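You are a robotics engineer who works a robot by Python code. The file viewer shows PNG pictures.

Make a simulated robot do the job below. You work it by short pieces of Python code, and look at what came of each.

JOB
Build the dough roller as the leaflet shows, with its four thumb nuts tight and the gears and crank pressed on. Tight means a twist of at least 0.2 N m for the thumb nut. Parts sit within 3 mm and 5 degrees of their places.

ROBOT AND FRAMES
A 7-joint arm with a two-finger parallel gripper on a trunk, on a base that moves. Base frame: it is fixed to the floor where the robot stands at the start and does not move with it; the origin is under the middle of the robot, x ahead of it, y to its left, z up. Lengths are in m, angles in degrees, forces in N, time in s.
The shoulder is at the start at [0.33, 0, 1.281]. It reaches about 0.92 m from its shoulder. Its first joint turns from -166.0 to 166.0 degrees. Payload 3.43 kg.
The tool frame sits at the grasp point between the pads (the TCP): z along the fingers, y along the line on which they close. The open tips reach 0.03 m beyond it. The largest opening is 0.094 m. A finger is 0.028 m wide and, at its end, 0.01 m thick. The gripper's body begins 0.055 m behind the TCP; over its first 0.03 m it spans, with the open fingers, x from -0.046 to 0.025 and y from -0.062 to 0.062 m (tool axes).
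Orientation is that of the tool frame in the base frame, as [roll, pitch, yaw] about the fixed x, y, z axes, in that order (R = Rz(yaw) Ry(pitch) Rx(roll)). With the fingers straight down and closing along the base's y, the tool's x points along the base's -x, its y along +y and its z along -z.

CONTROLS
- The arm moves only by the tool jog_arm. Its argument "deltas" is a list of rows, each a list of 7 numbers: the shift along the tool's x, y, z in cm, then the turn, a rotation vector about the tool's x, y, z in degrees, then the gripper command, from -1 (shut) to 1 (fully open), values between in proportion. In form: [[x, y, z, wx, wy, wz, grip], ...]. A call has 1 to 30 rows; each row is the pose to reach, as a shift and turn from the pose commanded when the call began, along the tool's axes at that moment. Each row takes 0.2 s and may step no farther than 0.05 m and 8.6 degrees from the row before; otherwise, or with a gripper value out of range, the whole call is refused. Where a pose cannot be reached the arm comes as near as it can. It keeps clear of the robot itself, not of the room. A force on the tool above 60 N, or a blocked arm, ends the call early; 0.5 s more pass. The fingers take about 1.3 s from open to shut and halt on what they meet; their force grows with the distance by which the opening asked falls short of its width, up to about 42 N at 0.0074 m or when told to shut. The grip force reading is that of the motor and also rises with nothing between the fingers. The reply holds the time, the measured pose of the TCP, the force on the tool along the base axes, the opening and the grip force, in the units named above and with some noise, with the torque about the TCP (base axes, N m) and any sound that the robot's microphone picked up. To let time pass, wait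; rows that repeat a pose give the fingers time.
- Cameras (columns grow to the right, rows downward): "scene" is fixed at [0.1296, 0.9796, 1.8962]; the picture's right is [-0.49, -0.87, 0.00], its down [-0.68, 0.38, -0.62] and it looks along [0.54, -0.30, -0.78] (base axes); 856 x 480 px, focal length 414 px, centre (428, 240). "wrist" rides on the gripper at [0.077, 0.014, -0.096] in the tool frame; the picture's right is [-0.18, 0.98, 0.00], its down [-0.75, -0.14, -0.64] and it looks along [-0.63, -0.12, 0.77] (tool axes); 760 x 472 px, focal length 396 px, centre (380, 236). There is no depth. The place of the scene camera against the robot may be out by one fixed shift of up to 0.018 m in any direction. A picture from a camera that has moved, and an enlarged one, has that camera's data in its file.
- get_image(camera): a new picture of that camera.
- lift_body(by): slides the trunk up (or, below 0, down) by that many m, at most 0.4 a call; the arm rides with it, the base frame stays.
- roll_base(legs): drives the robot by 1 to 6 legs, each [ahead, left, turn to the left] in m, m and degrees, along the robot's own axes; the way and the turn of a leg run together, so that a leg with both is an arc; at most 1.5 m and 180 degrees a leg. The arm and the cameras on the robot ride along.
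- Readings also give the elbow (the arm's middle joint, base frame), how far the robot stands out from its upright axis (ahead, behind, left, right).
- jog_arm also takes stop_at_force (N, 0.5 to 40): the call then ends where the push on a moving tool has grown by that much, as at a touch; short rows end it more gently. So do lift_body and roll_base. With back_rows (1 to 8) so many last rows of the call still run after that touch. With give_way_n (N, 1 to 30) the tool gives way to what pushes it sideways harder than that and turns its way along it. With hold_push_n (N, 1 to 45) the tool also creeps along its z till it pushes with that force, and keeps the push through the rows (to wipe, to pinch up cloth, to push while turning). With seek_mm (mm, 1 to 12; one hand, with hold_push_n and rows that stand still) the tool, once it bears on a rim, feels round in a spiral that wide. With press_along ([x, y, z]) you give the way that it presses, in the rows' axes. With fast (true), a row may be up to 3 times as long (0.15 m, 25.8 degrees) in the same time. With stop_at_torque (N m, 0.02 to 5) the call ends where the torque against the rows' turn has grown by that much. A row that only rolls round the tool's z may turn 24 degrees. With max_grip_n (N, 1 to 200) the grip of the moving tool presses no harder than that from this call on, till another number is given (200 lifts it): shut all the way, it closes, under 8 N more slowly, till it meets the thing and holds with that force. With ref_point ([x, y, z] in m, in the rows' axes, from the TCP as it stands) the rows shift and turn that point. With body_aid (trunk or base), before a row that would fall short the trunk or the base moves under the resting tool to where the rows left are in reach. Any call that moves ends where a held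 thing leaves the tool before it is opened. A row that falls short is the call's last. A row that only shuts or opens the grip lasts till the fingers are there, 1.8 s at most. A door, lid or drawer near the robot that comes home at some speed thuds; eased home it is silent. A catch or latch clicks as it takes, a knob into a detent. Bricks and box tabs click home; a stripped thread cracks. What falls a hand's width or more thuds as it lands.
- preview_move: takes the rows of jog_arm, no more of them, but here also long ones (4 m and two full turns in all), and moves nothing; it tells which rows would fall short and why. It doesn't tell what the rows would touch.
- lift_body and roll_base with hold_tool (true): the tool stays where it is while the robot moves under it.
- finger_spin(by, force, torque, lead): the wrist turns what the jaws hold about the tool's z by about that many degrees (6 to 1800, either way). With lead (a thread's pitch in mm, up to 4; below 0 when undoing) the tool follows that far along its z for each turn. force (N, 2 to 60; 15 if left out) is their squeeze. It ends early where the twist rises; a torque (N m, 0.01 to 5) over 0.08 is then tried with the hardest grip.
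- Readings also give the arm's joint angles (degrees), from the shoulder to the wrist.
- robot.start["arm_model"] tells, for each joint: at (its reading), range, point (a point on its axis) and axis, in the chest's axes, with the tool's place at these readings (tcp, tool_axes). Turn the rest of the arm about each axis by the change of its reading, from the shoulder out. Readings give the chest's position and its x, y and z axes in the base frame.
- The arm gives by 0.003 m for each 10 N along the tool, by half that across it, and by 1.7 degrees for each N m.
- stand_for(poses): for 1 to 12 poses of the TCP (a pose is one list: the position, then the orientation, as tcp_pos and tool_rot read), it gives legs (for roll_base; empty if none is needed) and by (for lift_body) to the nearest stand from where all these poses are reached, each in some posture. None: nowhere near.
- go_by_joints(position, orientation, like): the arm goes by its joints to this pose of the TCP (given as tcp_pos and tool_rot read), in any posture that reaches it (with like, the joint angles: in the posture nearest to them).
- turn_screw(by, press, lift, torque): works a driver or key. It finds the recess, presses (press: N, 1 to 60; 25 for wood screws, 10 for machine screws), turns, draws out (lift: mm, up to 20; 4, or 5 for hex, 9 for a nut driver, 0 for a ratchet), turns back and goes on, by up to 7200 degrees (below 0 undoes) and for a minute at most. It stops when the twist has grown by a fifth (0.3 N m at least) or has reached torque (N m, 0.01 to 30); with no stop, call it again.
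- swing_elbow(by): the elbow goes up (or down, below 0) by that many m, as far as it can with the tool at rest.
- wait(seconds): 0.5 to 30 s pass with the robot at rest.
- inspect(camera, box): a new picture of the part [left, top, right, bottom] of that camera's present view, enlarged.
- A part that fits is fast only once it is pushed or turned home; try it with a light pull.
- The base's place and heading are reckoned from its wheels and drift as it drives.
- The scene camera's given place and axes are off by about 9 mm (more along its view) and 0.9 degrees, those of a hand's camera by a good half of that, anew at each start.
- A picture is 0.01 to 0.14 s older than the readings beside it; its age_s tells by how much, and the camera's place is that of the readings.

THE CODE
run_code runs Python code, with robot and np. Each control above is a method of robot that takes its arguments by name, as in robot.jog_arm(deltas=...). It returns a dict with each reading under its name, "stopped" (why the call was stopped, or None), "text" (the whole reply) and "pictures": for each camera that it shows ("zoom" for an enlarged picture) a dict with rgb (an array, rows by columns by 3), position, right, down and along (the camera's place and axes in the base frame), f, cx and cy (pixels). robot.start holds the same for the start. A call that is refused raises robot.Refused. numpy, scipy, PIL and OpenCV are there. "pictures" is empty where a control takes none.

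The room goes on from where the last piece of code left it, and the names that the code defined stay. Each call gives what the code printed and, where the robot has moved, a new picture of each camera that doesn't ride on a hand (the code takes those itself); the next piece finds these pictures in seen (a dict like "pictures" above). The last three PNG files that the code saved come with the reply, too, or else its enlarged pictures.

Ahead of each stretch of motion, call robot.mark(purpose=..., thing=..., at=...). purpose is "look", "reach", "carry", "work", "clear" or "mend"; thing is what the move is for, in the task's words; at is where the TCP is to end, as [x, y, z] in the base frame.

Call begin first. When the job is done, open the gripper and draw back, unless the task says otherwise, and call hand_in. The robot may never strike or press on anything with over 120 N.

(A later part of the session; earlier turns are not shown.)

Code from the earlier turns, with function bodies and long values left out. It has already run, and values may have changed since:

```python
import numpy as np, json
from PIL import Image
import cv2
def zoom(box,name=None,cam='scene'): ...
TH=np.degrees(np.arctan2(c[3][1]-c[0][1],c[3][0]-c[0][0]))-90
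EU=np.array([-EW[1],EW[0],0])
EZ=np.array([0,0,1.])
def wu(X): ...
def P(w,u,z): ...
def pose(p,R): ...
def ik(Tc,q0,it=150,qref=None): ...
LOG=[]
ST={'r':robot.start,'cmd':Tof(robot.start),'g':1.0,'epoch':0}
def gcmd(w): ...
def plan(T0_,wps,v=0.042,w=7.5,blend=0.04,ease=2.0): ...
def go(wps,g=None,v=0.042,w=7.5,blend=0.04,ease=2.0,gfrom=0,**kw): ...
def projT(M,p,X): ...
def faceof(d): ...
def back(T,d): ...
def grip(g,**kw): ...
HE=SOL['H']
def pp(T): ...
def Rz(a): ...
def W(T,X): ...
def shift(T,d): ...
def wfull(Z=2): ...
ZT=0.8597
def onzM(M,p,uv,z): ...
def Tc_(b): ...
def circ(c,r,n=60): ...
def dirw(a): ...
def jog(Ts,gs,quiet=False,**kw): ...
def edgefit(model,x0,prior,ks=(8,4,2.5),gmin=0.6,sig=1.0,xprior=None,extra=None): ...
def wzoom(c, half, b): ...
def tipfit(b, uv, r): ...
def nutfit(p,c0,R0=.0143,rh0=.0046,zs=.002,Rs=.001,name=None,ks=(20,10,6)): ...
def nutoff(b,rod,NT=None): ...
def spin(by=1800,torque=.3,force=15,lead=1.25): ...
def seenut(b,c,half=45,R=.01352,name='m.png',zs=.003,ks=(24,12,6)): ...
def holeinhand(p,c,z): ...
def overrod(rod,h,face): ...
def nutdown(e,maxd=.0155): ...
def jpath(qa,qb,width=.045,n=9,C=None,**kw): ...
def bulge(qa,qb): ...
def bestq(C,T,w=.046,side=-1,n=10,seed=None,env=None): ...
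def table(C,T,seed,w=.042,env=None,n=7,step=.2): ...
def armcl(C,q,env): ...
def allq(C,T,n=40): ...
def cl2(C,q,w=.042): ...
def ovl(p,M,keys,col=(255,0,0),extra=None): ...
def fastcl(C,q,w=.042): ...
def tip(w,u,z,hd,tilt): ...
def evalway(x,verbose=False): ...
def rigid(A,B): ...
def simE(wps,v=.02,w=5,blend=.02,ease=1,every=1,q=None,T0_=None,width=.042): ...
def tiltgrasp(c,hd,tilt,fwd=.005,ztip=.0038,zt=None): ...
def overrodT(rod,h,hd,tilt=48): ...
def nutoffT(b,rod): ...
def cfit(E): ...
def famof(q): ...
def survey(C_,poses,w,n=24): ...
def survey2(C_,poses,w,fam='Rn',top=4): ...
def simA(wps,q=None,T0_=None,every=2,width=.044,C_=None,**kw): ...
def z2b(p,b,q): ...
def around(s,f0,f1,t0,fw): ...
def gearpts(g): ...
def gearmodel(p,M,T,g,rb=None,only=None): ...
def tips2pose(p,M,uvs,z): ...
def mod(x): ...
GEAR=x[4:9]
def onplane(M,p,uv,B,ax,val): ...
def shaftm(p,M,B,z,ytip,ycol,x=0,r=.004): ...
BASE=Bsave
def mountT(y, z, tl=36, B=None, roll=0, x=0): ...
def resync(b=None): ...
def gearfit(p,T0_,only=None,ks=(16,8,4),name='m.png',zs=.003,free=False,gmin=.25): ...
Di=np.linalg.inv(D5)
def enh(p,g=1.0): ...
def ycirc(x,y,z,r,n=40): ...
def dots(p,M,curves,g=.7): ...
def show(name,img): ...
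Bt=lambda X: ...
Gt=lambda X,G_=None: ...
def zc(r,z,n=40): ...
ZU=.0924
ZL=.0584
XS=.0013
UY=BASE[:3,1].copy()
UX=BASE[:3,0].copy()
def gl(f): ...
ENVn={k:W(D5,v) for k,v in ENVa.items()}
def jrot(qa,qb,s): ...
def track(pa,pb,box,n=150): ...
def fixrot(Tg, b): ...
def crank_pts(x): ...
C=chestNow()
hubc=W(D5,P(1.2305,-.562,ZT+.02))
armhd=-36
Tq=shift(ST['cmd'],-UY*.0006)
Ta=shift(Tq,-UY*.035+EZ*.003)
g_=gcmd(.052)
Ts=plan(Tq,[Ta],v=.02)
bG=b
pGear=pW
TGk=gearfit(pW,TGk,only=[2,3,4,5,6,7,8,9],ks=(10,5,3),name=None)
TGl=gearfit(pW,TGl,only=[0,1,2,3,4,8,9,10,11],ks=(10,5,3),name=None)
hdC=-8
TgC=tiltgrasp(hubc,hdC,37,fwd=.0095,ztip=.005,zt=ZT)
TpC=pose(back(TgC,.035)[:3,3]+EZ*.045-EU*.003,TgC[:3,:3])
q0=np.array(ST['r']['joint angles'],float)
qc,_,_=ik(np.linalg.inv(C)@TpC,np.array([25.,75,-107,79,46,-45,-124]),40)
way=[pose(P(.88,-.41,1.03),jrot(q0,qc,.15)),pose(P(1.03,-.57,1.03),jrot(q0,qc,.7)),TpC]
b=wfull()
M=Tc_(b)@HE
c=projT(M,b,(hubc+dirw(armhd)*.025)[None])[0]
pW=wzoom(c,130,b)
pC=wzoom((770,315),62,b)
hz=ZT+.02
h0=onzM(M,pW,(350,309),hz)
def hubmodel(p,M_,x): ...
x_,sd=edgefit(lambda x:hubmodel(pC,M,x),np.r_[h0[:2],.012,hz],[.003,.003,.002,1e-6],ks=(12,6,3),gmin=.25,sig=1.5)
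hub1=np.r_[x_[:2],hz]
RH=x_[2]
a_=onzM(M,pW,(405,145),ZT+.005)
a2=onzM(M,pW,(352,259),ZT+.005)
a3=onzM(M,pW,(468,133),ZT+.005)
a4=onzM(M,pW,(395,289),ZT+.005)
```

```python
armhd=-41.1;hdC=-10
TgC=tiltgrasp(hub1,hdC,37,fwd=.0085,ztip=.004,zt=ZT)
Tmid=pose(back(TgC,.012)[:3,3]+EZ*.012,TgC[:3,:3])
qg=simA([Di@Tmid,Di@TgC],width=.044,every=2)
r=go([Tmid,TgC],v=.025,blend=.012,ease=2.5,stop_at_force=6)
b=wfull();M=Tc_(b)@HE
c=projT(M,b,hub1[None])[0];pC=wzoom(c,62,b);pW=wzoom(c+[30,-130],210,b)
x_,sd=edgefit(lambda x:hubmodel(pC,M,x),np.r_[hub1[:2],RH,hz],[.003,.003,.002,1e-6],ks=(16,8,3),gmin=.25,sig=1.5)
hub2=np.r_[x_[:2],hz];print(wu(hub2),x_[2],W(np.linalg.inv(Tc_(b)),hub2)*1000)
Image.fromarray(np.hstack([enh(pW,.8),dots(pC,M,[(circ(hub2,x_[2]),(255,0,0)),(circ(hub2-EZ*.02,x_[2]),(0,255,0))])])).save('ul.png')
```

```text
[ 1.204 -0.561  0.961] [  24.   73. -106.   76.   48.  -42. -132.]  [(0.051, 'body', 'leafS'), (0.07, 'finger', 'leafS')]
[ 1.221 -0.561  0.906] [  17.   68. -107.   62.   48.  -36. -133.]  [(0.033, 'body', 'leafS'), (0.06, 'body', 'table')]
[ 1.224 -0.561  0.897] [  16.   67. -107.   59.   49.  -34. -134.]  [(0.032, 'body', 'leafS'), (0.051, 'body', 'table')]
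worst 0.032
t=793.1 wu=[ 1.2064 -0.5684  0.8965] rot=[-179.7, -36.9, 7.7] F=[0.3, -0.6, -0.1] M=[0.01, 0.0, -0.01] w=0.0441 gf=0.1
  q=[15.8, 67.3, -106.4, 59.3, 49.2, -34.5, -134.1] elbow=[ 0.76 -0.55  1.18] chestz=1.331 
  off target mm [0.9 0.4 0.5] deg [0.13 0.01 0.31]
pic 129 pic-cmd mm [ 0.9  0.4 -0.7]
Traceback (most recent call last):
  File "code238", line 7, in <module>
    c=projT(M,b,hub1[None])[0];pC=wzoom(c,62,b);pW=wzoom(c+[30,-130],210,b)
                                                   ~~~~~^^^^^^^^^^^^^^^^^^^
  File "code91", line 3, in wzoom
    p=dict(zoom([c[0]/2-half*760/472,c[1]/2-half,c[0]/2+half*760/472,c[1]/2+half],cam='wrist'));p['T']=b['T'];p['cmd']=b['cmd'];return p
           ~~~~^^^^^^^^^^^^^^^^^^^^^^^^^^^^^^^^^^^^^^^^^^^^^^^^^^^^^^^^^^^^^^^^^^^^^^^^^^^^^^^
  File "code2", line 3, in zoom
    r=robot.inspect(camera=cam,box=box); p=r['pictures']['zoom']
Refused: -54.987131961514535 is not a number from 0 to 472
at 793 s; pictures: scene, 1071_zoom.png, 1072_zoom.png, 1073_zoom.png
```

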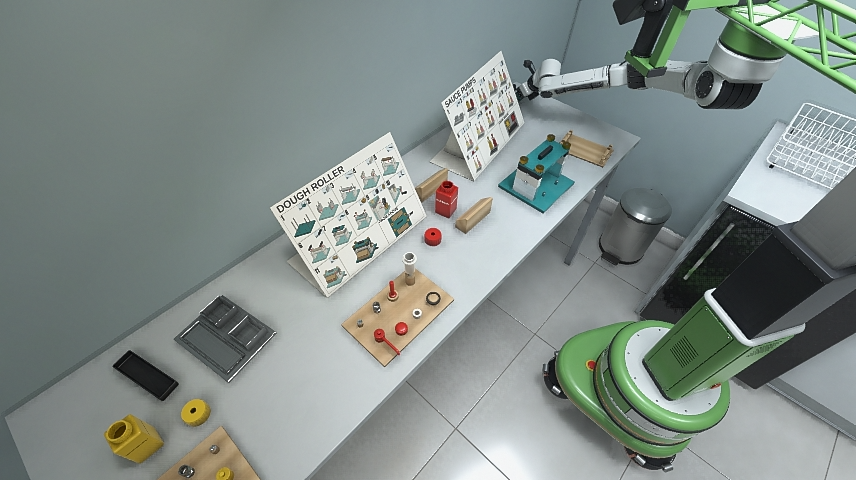

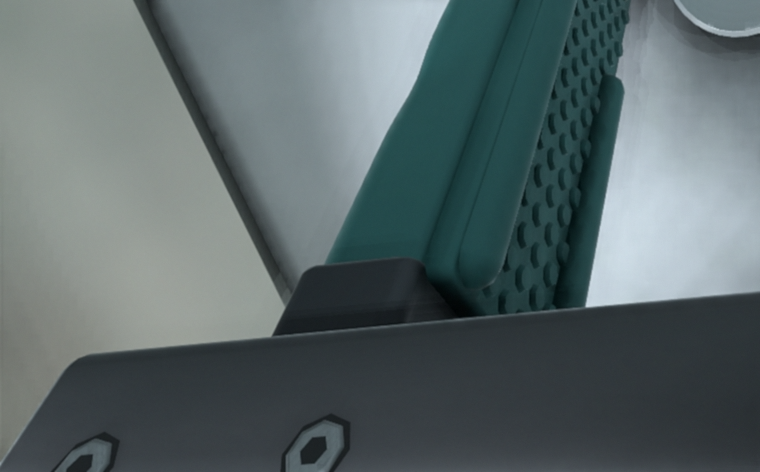

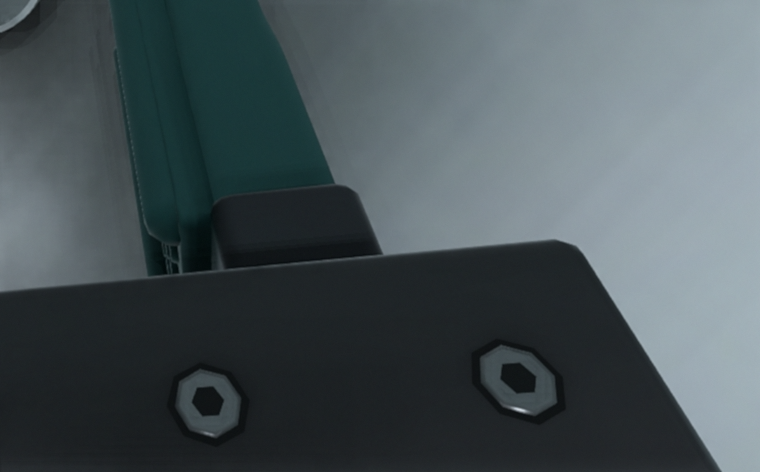

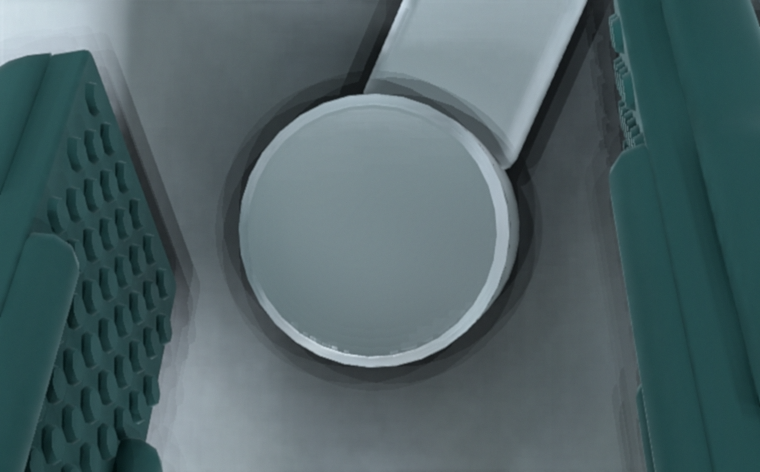

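```python
pC1=pC
def hubfit(p,M_,h,ks=(16,8,3)):
    x_,sd=edgefit(lambda x:hubmodel(p,M_,x),np.r_[h[:2],RH,h[2]],[.003,.003,.002,1e-6],ks=ks,gmin=.25,sig=1.5);return np.r_[x_[:2],h[2]],x_[2]
h_=onzM(M,pC,(375,230),hz)
hub2,rh2=hubfit(pC,M,h_,ks=(6,3));print(wu(hub2),rh2,W(np.linalg.inv(Tc_(b)),hub2)*1000,'cam z',M[2,3])
i1=dots(pC,M,[(circ(hub2,rh2),(255,0,0)),(circ(hub2-EZ*.02,rh2),(0,255,0))]);bpre=b
r=grip(-1)
b=wfull();M=Tc_(b)@HE
pC=wzoom(c,62,b)
hub3,rh3=hubfit(pC,M,hub2,ks=(10,5,3));print(wu(hub3),rh3,W(np.linalg.inv(Tc_(b)),hub3)*1000)
Image.fromarray(np.hstack([i1,dots(pC,M,[(circ(hub3,rh3),(255,0,0)),(circ(hub3-EZ*.02,rh3),(0,255,0))])])).save('ul.png')
Image.fromarray(np.hstack([enh(dict(rgb=bb_['rgb'][0:600,400:1150]),.7) for bb_ in(bpre,b)])).save('full.png')
```

```text
edgefit n 48 median |res| 0.12 >2px 1
[ 1.2151 -0.571   0.8797] 0.011950656446213341 [-1.7424 -0.5655 19.1993] cam z 1.0104282480618991
t=794.2 wu=[ 1.2063 -0.5681  0.8968] rot=[-179.9, -37.2, 7.8] F=[0.2, 0.4, 1.3] M=[-0.01, -0.03, -0.05] w=0.0224 gf=42.1
  q=[15.9, 67.2, -106.4, 59.5, 48.2, -34.5, -133.6] elbow=[ 0.76 -0.55  1.18] chestz=1.331 ['mean force: [0.03, 0.2, 0.49]']
  off target mm [0.8 0.8 0.8] deg [ 0.02 -0.31  0.29]
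pic 130 pic-cmd mm [0.4 0.4 0.8]
edgefit n 42 median |res| 0.5 >2px 3
[ 1.2152 -0.5715  0.8797] 0.011460715335599328 [-1.6959 -0.1438 19.3003]
at 794 s; pictures: scene, ul.png, full.png
```

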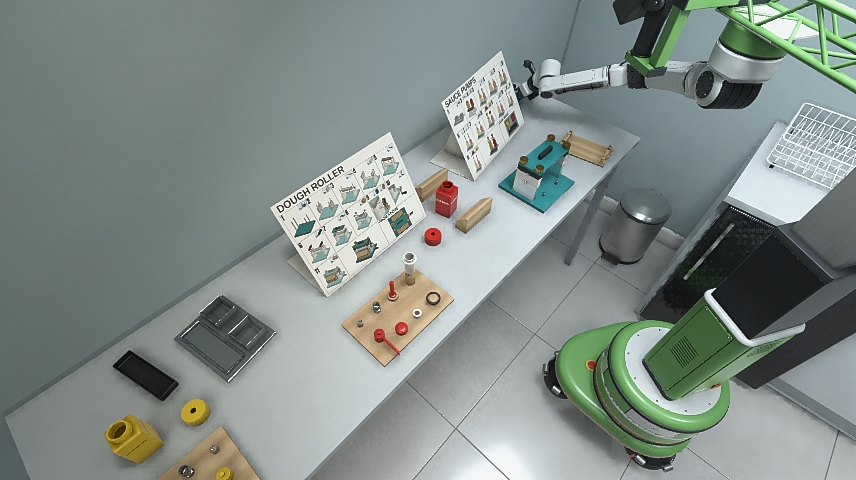

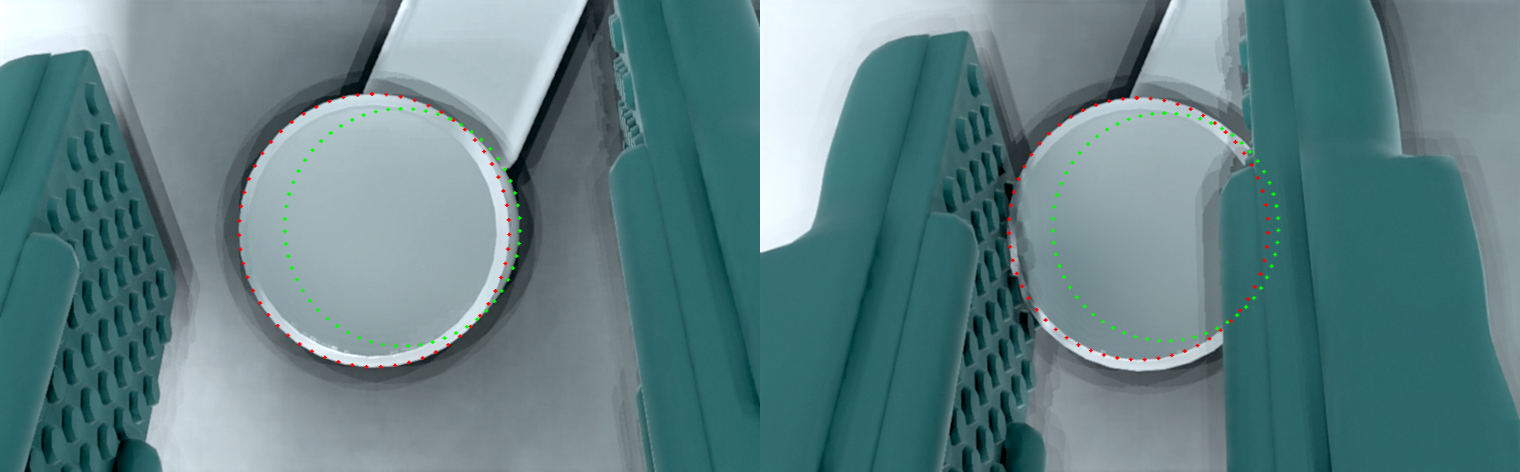

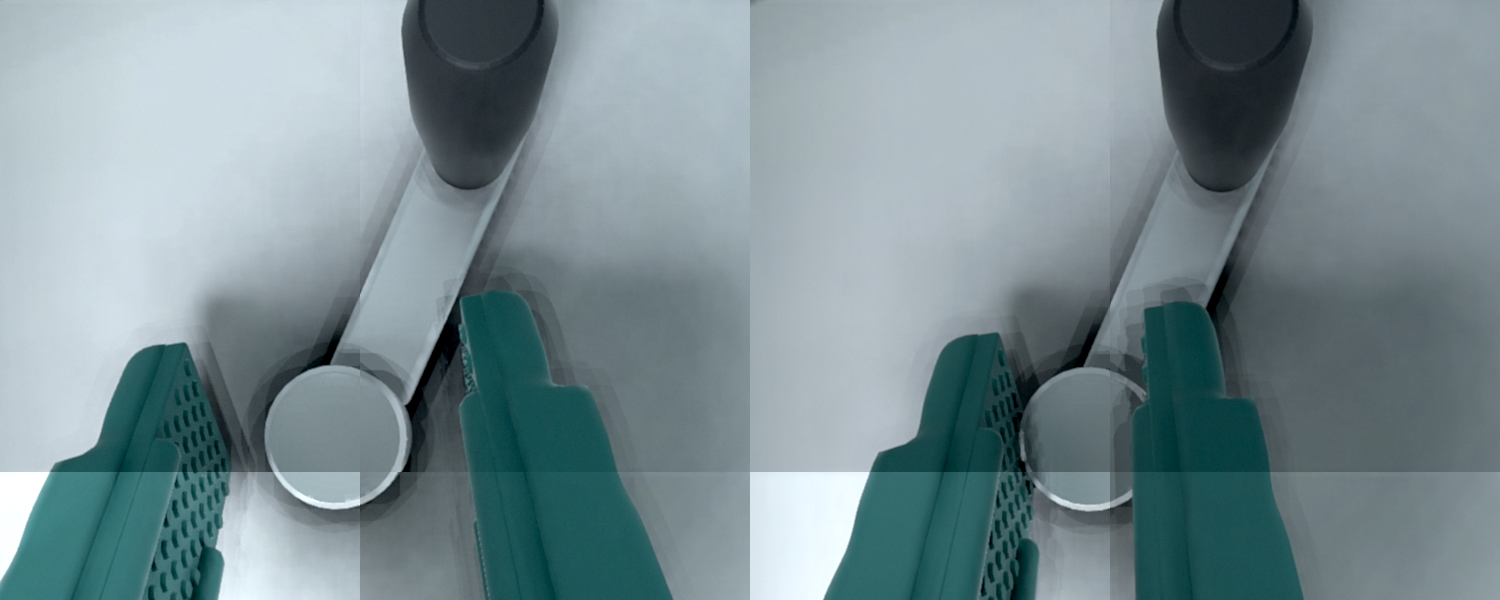

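```python
RH=rh2;HC=.020
def hubfit2(p,M_,T_,ks=(5,3),arcs=((20,75),(100,200))):
    # T_: crank frame; only the arcs not hidden by the fingers
    def mdl(x): return [(p,M_,W(T_,np.c_[x[0]+RH*np.cos(a),x[1]+RH*np.sin(a),0*a])) for a in[np.radians(np.linspace(lo,hi,20)) for lo,hi in arcs]]
    x_,sd=edgefit(mdl,np.zeros(2),[.002,.002],ks=ks,gmin=.25,sig=1.5);print('hub moved',x_*1000);return T_@pose([x_[0],x_[1],0],np.eye(3)),mdl(x_)
TCk=pose(onzM(M,pC,(382,234),hz),Rz(TH+armhd))
TCk,md=hubfit2(pC,M,TCk,arcs=((-5,95),(160,240)))
Tin=np.linalg.inv(Tc_(b))@TCk;print(pp(Tin))
def crankcurves(T_): return [(W(T_,circ([0,0,0],RH,40)),(255,0,0)),(W(T_,np.array([[s,sg*.0077,-.015] for sg in(1,-1) for s in np.linspace(.012,.05,12)])),(0,255,0)),(W(T_,circ([.0555,0,.033],.0085,30)),(255,255,0))]
Image.fromarray(np.hstack([dots(pC,M,[(m_[2],(255,0,0)) for m_ in md]),dots(b,M,crankcurves(TCk))[0:472+60,400:1150][60:]])).save('ul.png')
bC=b;TCk0=TCk
q1=np.array(ST['r']['joint angles'],float)
Tm=mountT(-.124-HC-.02,.0586,B=BASE,x=XS)@np.linalg.inv(Tin)
Th=mountT(-.1075-HC,.0586,B=BASE,x=XS)@np.linalg.inv(Tin)
qm,_,_=ik(np.linalg.inv(C)@Tm,np.array([65.,57,-113,125,94,-56,-85]),40);print(qm.round(0),wu(Tm[:3,3]))
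way=[pose(back(ST['cmd'],.02)[:3,3]+EZ*.06,ST['cmd'][:3,:3]),pose(P(1.03,-.57,1.04),jrot(q1,qm,.35)),pose(P(.865,-.42,1.04),jrot(q1,qm,.95)),shift(Tm,-UY*.004+EZ*.035),Tm]
qe=simA([Di@T_ for T_ in way]+[Di@Th],width=.0224,every=2,blend=[.04,.08,.05,.015,.001])
CP=np.vstack([circ([.0555,0,z_],.011,12) for z_ in np.linspace(-.015,.035,6)]+[np.array([[s,sg*.008,-.02] for sg in(1,-1) for s in np.linspace(0,.066,8)]),circ([0,0,-.02],RH,12)])
from scipy.spatial import cKDTree
KD={k:cKDTree(v) for k,v in ENVn.items()}
for T_ in plan(ST['cmd'],way,blend=[.04,.08,.05,.015])[::2]:
    Xc=W(T_@Tin,CP);print(wu(T_[:3,3]).round(3),'low',round(Xc[:,2].min()-ZT,3),min((round(t_.query(Xc)[0].min(),3),k) for k,t_ in KD.items()))
```

```text
edgefit n 40 median |res| 0.14 >2px 0
hub moved [-0.1013  0.1327]
(array([-2.11,  0.08, 18.98]), array([158.44, -31.17,  37.46]))
[  75.   53. -116.  127.   91.  -53.  -93.] [ 0.8546 -0.3627  0.9452]
[ 1.222 -0.561  0.907] [  17.   68. -106.   62.   48.  -36. -133.]  [(0.033, 'body', 'leafS'), (0.061, 'body', 'table')]
[ 1.199 -0.56   0.973] [  25.   73. -104.   78.   50.  -45. -129.]  [(0.055, 'body', 'leafS'), (0.08, 'finger', 'leafS')]
[ 1.135 -0.562  1.005] [  35.   75. -101.   93.   59.  -53. -123.]  [(0.085, 'finger', 'leafS'), (0.108, 'body', 'leafS')]
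[ 1.076 -0.558  1.027] [  44.   76.  -98.  103.   69.  -58. -117.]  [(0.12, 'finger', 'leafS'), (0.145, 'finger', 'leafS')]
[ 1.025 -0.537  1.038] [  51.   74.  -95.  111.   78.  -62. -111.]  [(0.119, 'finger', 'rack'), (0.147, 'finger', 'rack')]
[ 0.981 -0.504  1.041] [  57.   71.  -94.  117.   86.  -63. -104.]  [(0.108, 'finger', 'rack'), (0.135, 'finger', 'rack')]
[ 0.939 -0.467  1.041] [ 63.  67. -95. 123.  93. -63. -97.]  [(0.103, 'finger', 'rack'), (0.126, 'finger', 'rack')]
[ 0.897 -0.428  1.037] [ 70.  62. -99. 129.  98. -61. -91.]  [(0.11, 'finger', 'rack'), (0.122, 'cam', 'rack')]
[ 0.872 -0.372  0.989] [  75.   55. -110.  131.   94.  -57.  -89.]  [(0.07, 'finger', 'asm'), (0.071, 'finger', 'asm')]
[ 0.87  -0.334  0.946] [  75.   51. -118.  129.   86.  -53.  -89.]  [(0.027, 'cam', 'rack'), (0.033, 'finger', 'asm')]
[ 0.87  -0.324  0.946] [  75.   51. -119.  130.   84.  -52.  -87.]  [(0.023, 'finger', 'asm'), (0.024, 'finger', 'asm')]
worst 0.023
[ 1.203 -0.57   0.906] low 0.01 (np.float64(0.131), 'leafS')
[ 1.179 -0.568  0.973] low 0.073 (np.float64(0.103), 'leafS')
[ 1.116 -0.569  1.004] low 0.091 (np.float64(0.098), 'leafS')
[ 1.056 -0.563  1.027] low 0.101 (np.float64(0.125), 'leafS')
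[ 1.005 -0.542  1.038] low 0.102 (np.float64(0.118), 'rack')
[ 0.961 -0.507  1.04 ] low 0.099 (np.float64(0.078), 'rack')
[ 0.919 -0.47   1.04 ] low 0.098 (np.float64(0.064), 'rack')
[ 0.878 -0.428  1.035] low 0.097 (np.float64(0.068), 'rack')
[ 0.856 -0.372  0.985] low 0.05 (np.float64(0.044), 'rack')
[ 0.855 -0.363  0.945] low 0.011 (np.float64(0.031), 'rack')
at 794 s; pictures: ul.png
```

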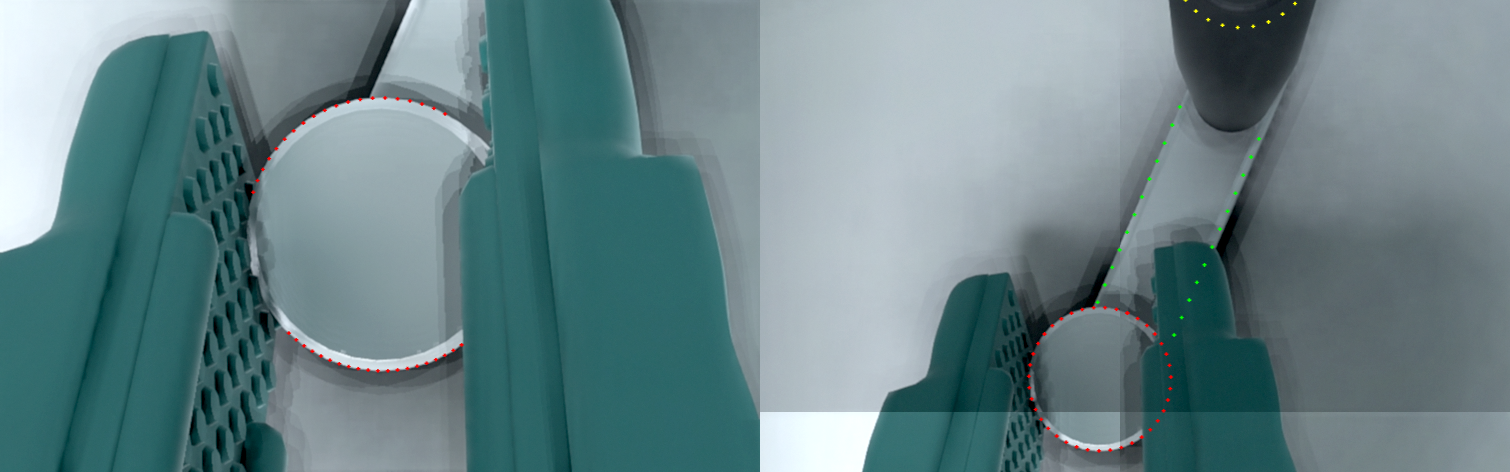

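```python
Tm=mountT(-.124-HC-.016,.0586,B=BASE,x=XS)@np.linalg.inv(Tin)
way=[pose(back(ST['cmd'],.02)[:3,3]+EZ*.06,ST['cmd'][:3,:3]),pose(P(1.03,-.57,1.04),jrot(q1,qm,.35)),pose(P(.865,-.42,1.04),jrot(q1,qm,.95)),shift(Tm,-UY*.008+EZ*.035),Tm]
robot.mark(purpose='carry',thing='crank',at=list(map(float,Th[:3,3])))
r=go(way,blend=[.04,.08,.05,.015],ease=3,v=.038)
b=wfull();M=Tc_(b)@HE;Gw=Tc_(b)@Tin
c=projT(M,b,Gw[:3,3][None])[0];print(c)
pC=wzoom(c,62,b);pW=wzoom(c+[0,60],100,b)
TCk,md=hubfit2(pC,M,Gw,arcs=((-5,95),(160,240)))
cv=[(m_[2],(255,0,0)) for T_ in(TGk,TGl) for m_ in gearmodel(pW,M,T_,GEAR)]
Image.fromarray(np.hstack([dots(pC,M,[(m_[2],(255,0,0)) for m_ in md]),dots(pW,M,cv)])).save('ul.png')
Image.fromarray(np.hstack([enh(dict(rgb=bC['rgb'][0:700,400:1150]),.7),dots(b,M,crankcurves(Gw))[0:700,400:1150]])).save('full.png')
```

```text
t=798.7 wu=[ 0.8549 -0.3557  0.9446] rot=[-134.5, 42.8, -39.5] F=[-0.2, -1.1, 0.1] M=[-0.04, -0.01, 0.01] w=0.0224 gf=42.3
  q=[75.1, 53.6, -116.8, 127.3, 90.7, -51.7, -92.3] elbow=[ 0.45 -0.6   1.1 ] chestz=1.3314 
  off target mm [-0.9  2.9 -0.9] deg [ 0.08 -0.24 -0.28]
pic 131 pic-cmd mm [-0.7  2.1 -0.2]
[738.7001 438.9703]
edgefit n 40 median |res| 0.11 >2px 0
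hub moved [0.0407 0.0202]
at 799 s; pictures: scene, ul.png, full.png
```

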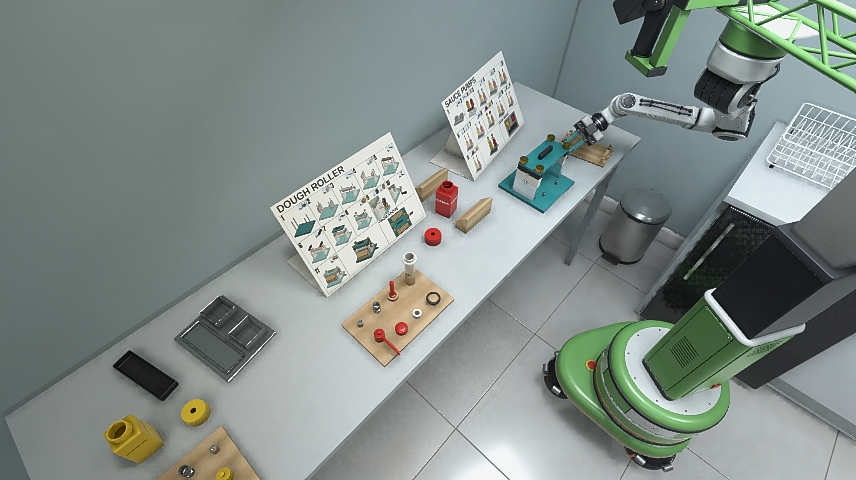

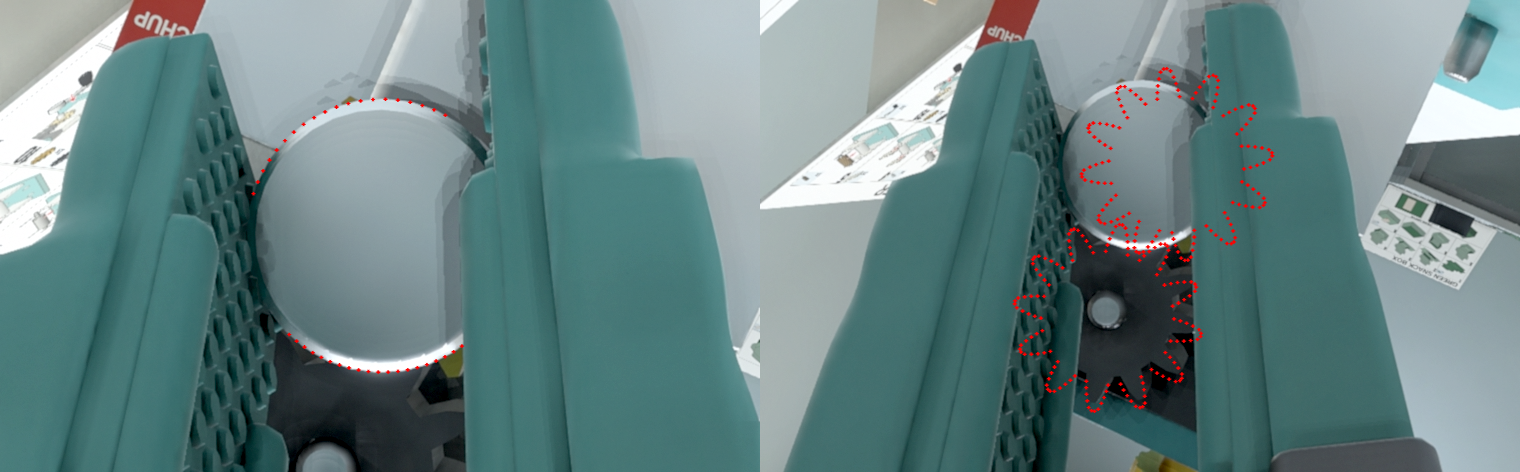

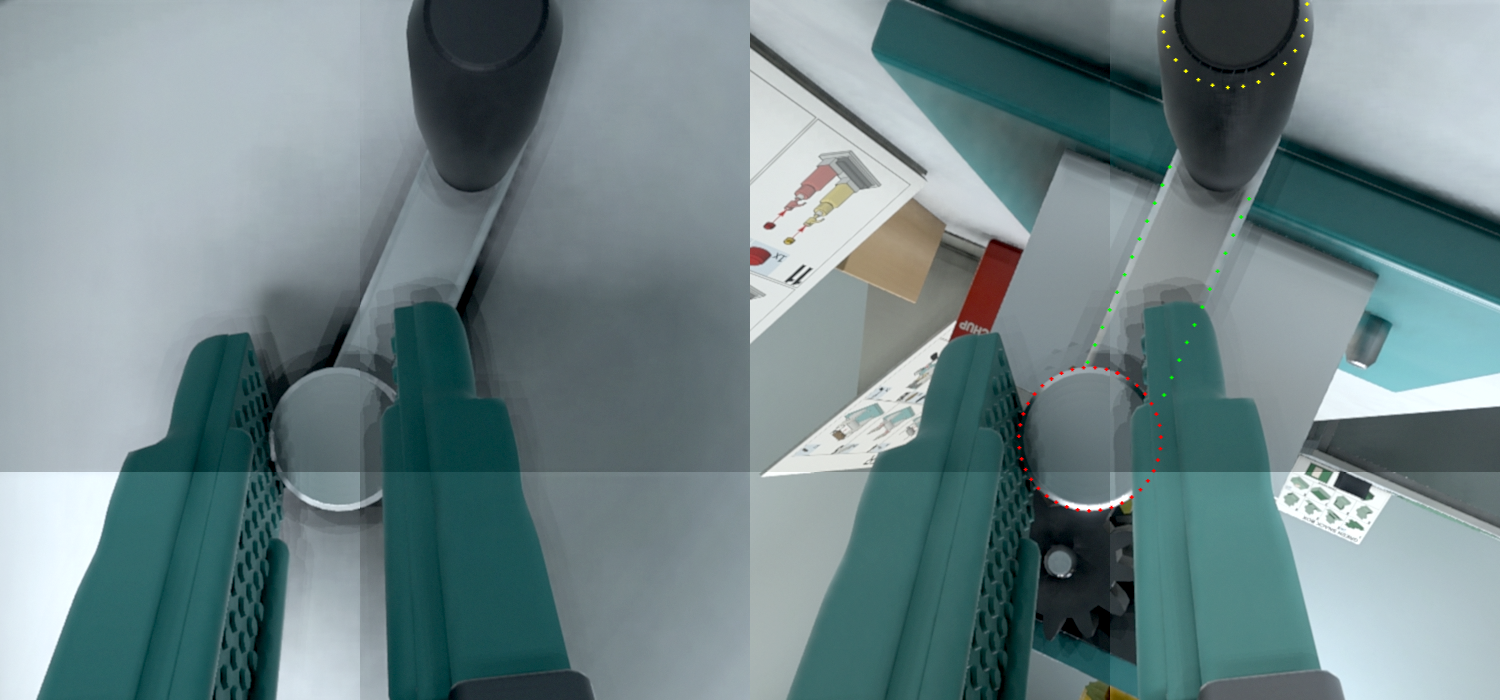

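```python
def tipfitY(p,M_,x0,y,z0,r0,ks=(8,4,2)):
    x_,sd=edgefit(lambda x:[(p,M_,W(BASE,ycirc(x[0],y,x[1],x[2],40)))],np.array([x0,z0,r0]),[.002,.002,.0004],ks=ks,gmin=.25,sig=1.5);print(x_*1000);return x_
cU=projT(M,b,W(BASE,np.array([[XS,-.107,ZU]])))[0];pU=wzoom(cU,30,b)
u_now=tipfitY(pU,M,XS,-.107,ZU,.0029,ks=(10,5,2))
MG=Tc_(bG)@HE
u_old=tipfitY(pGear,MG,XS,-.107,ZU,.0029,ks=(4,2));l_old=tipfitY(pGear,MG,XS,-.124,.0592,.0037,ks=(4,2))
i1=dots(pU,M,[(W(BASE,ycirc(u_now[0],-.107,u_now[1],u_now[2])),(255,0,0))])
im=enh(pGear,.7);Z=2.0;im=cv2.resize(im[120:356,170:550],None,fx=Z,fy=Z,interpolation=cv2.INTER_CUBIC)
for x_,y_ in((u_old,-.107),(l_old,-.124)):
    for q_ in projT(MG,pGear,W(BASE,ycirc(x_[0],y_,x_[1],x_[2],20))): cv2.circle(im,tuple(np.round(((q_-[170,120]+.5)*Z-.5)*8).astype(int)),10,(255,0,0),-1,cv2.LINE_AA,3)
Image.fromarray(np.hstack([i1,im])).save('ul.png')
TGk2=gearfit(pW,TGk,only=[5,6,7,8],ks=(8,4,2),name='m.png',zs=.0005);print((np.linalg.inv(BASE)@TGk2)[:3,3]*1000,(np.linalg.inv(BASE)@TGk)[:3,3]*1000)
print((np.linalg.inv(BASE)@TCk).round(4))
```

```text
edgefit n 40 median |res| 0.33 >2px 0
[ 1.405  92.4107  2.9263]
edgefit n 40 median |res| 0.27 >2px 0
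[ 1.7405 92.8171  3.0275]
edgefit n 40 median |res| 0.18 >2px 0
[ 1.7317 59.2726  3.8933]
edgefit n 46 median |res| 0.19 >2px 0
gear [ 0.8624 -0.2918  0.9694] moved [ 1.53  0.34 -0.03] [ 0.06  0.   -0.  ] sd [0.15 0.17 0.47]
[   2.3396 -109.3547   91.2558] [   1.6259 -109.3809   92.6482]
[[ 0.0036  0.9999 -0.0016  0.0014]
 [ 0.0015 -0.0016 -1.0001 -0.16  ]
 [-1.      0.0036 -0.0014  0.0586]
 [ 0.      0.      0.      1.    ]]
at 799 s; pictures: ul.png, m.png
```

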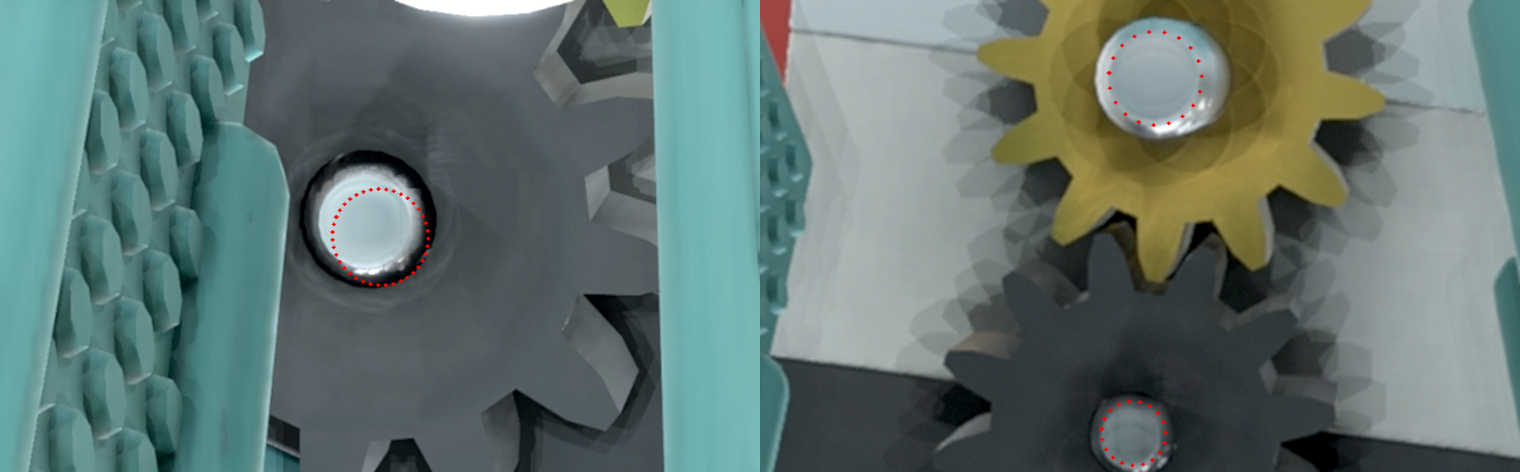

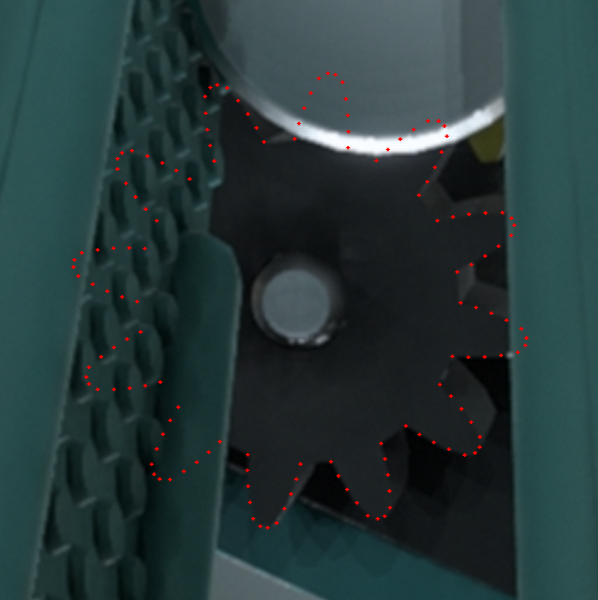

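```python
Mn=shift(M,UY*.0025);Mo=shift(MG,UY*.00135)
un=onplane(Mn,pU,(366,220),BASE,1,-.107)
uo=onplane(Mo,pGear,projT(MG,pGear,W(BASE,np.array([[u_old[0],-.107,u_old[1]]])))[0],BASE,1,-.107)
lo=onplane(Mo,pGear,projT(MG,pGear,W(BASE,np.array([[l_old[0],-.124,l_old[1]]])))[0],BASE,1,-.124)
print(un*1000,uo*1000,lo*1000)
ln=lo+(un-uo);print('lower tip now',ln*1000)
bore=W(np.linalg.inv(BASE)@TCk,np.array([0,0,-HC]));print('bore mouth',bore*1000)
# joint line check on the grey block
def mdl(x):
    zs=np.linspace(.005,.04,25)
    return [(b,Mn,W(BASE,np.c_[0*zs+x[0]+s*.0419,0*zs+x[1],zs])) for s in(1,-1)]
x_,sd=edgefit(mdl,np.array([.002,-.089]),[.003,.01],ks=(12,6,3),gmin=.25,sig=1.5);print(x_*1000)
```

```text
[   2.3306 -107.       91.2594] [   1.5989 -107.       92.5229] [   1.5763 -124.       59.2388]
lower tip now [   2.308  -124.       57.9753]
bore mouth [   1.4078 -139.993    58.6292]
edgefit n 50 median |res| 0.15 >2px 0
[  2.2965 -88.5791]
at 799 s; pictures: none, as the robot has not moved
```

```python
d_=UX*(ln[0]-bore[0])+EZ*(ln[2]-bore[2])
T1=shift(ST['cmd'],d_+UY*.0115)
r=go([T1],v=.004,ease=1.5,stop_at_force=4)
b=wfull();M=Tc_(b)@HE;Gw=Tc_(b)@Tin
off=((b['reply'][:3,3]+b['T'][:3,3])/2-b['cmd'][:3,3])@UY;print('off',off)
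Mn=shift(M,UY*off)
cU=projT(Mn,b,W(BASE,np.array([[.0023,-.107,.0913]])))[0];pU=wzoom(cU,30,b)
x_,sd=edgefit(lambda x:[(b,Mn,W(BASE,np.c_[0*zs+x[0]+s*.0419,0*zs+x[1],zs])) for zs in[np.linspace(.005,.04,25)] for s in(1,-1)],np.array([.002,-.089]),[.003,.01],ks=(12,6,3),gmin=.25,sig=1.5);print(x_*1000)
print('bore mouth',W(np.linalg.inv(BASE)@Gw,np.array([0,0,-HC]))*1000)
Image.fromarray(dots(pU,Mn,[(W(BASE,ycirc(.00233,-.107,.09126,.0029)),(255,0,0))])).save('ul.png')
```

```text
t=800.1 wu=[ 0.856  -0.3449  0.9438] rot=[-134.6, 42.8, -39.5] F=[0.0, 0.6, -0.1] M=[-0.03, -0.01, 0.02] w=0.0224 gf=42.4
  q=[74.5, 53.0, -117.7, 128.1, 88.3, -51.0, -90.3] elbow=[ 0.46 -0.6   1.09] chestz=1.3314 
  off target mm [-1.   2.3 -1. ] deg [ 0.02 -0.2  -0.22]
pic 132 pic-cmd mm [-0.5  0.7 -0. ]
off 0.0014933002491117184
edgefit n 50 median |res| 0.02 >2px 0
[  1.8151 -88.9141]
bore mouth [   2.3154 -128.5201   57.9207]
at 800 s; pictures: scene, ul.png
```

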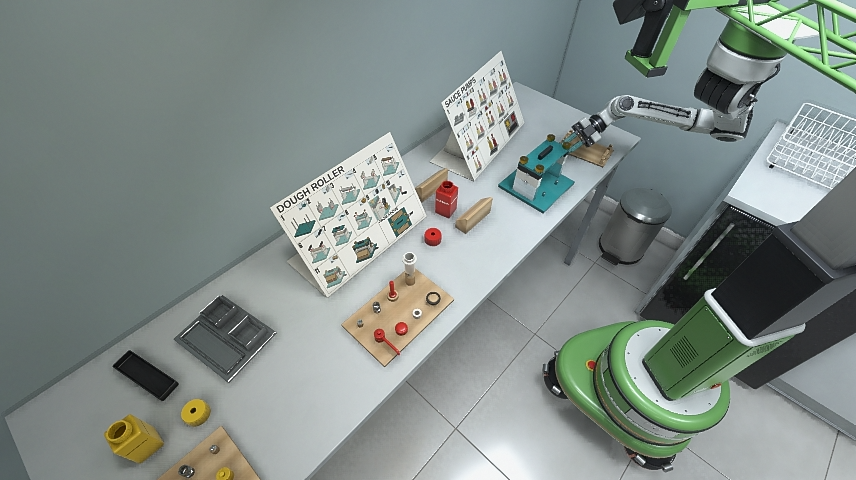

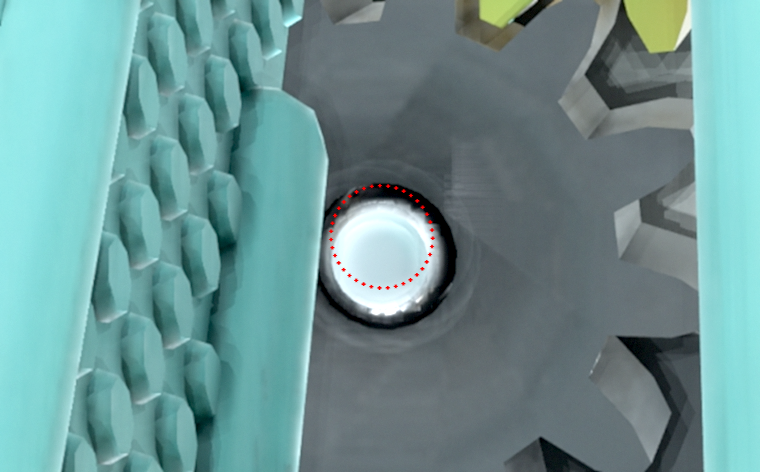

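```python
un=onplane(Mn,pU,(383,256),BASE,1,-.107);ln=lo+(un-uo);ln[2]-=.0003
bore=W(np.linalg.inv(BASE)@Gw,np.array([0,0,-HC]));print(ln*1000,bore*1000)
d_=UX*(ln[0]-bore[0])+EZ*(ln[2]-bore[2]);print(d_*1000)
T1=shift(ST['cmd'],d_+UY*.0015);T2=shift(T1,UY*.024)
robot.mark(purpose='work',thing='crank',at=list(map(float,Th[:3,3])))
r=go([T1,T2],v=.003,blend=.0007,ease=1,stop_at_force=8)
b=wfull();M=Tc_(b)@HE;Gw=Tc_(b)@Tin
print('bore mouth',W(np.linalg.inv(BASE)@Gw,np.array([0,0,-HC]))*1000,W(np.linalg.inv(BASE)@b['reply']@Tin,np.array([0,0,-HC]))*1000)
Image.fromarray(dots(b,M,crankcurves(Gw))[0:800,400:1150]).save('full.png')
```

```text
[   1.7803 -124.       58.665 ] [   2.3154 -128.5201   57.9207]
[-0.5139 -0.1491  0.7443]
t=802.8 wu=[ 0.8561 -0.3256  0.9436] rot=[-134.7, 42.8, -39.2] F=[-0.2, -2.1, 0.4] M=[-0.01, -0.03, 0.06] w=0.0224 gf=41.6
  q=[73.9, 51.9, -119.7, 129.9, 84.0, -49.9, -86.8] elbow=[ 0.46 -0.6   1.09] chestz=1.3314 ['heard: snap', "stopped in row 10: the force on the tool changed by as much as was asked; the commanded pose now lies on the row's line, as far along as the tool got"]
  off target mm [-1.  -3.9 -1.9] deg [-0.04 -0.15  0.15]
pic 133 pic-cmd mm [0.2 0.2 0.5]
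bore mouth [   1.7554 -106.9431   58.6751] [   0.714  -106.9492   56.7075]
at 803 s; pictures: scene, full.png
```

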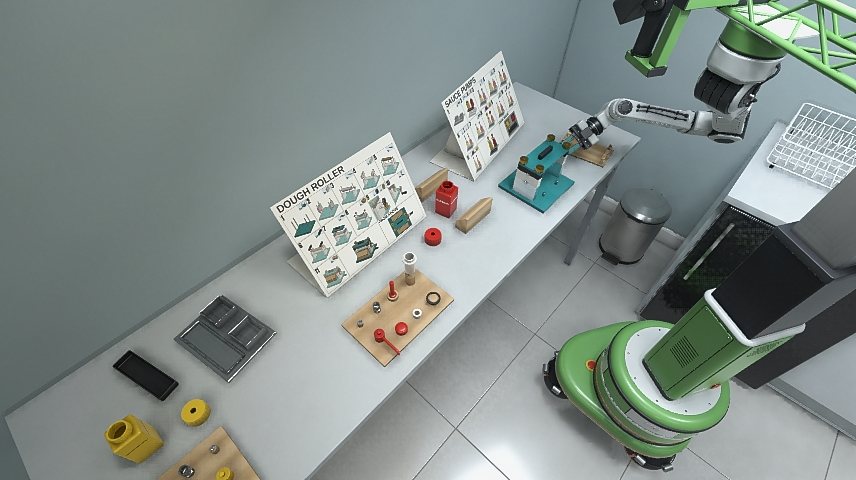

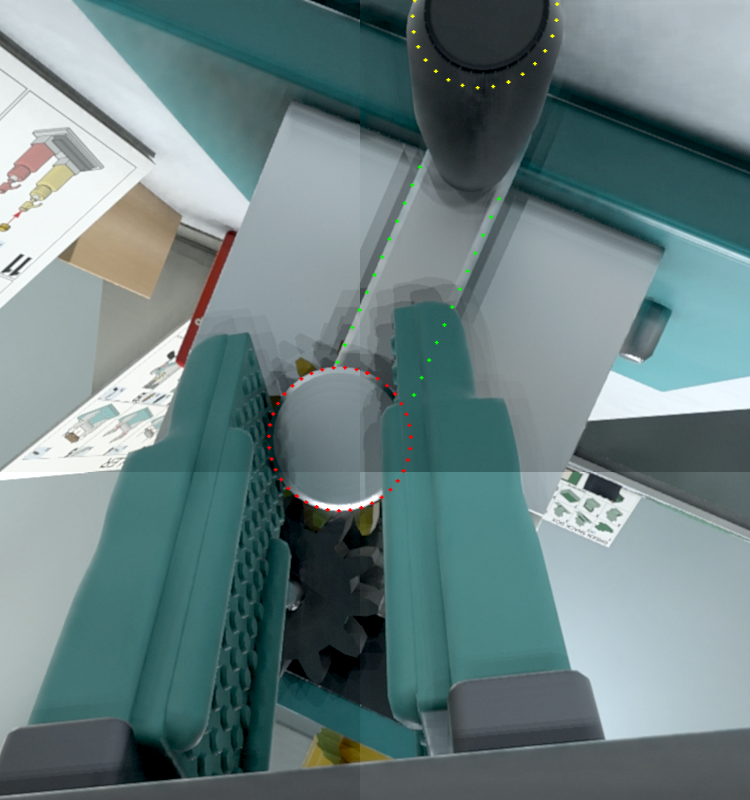

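```python
ps_=[zoom(bx) for bx in([345,226,385,256],[376,202,416,236],[322,252,354,276])]
Image.fromarray(np.hstack([p['rgb'] for p in ps_[:2]])).save('leaf.png')
Image.fromarray(np.hstack([ps_[2]['rgb'],zoom([405,160,505,240])['rgb']])).save('leaf2.png')
tiles=[]
for i in (1,75,82,93,107,121):
    p=LOG[i];tiles.append(cv2.resize(p['rgb'],(660,410),interpolation=cv2.INTER_AREA));print(i,p['rgb'].shape,wu((p['T']@HE)[:3,3]))
Image.fromarray(np.vstack([np.hstack(tiles[:3]),np.hstack(tiles[3:])])).save('ul.png')
```

```text
1 (944, 1520, 3) [0.9405 0.0037 1.2666]
75 (944, 1520, 3) [ 0.8054 -0.1559  1.1669]
82 (944, 1520, 3) [ 0.7573 -0.2374  1.1602]
93 (944, 1520, 3) [1.0849 0.0545 1.2697]
107 (944, 1520, 3) [ 0.8063 -0.096   1.1706]
121 (944, 1520, 3) [0.8096 0.2182 1.1057]
at 803 s; pictures: leaf.png, leaf2.png, ul.png
```

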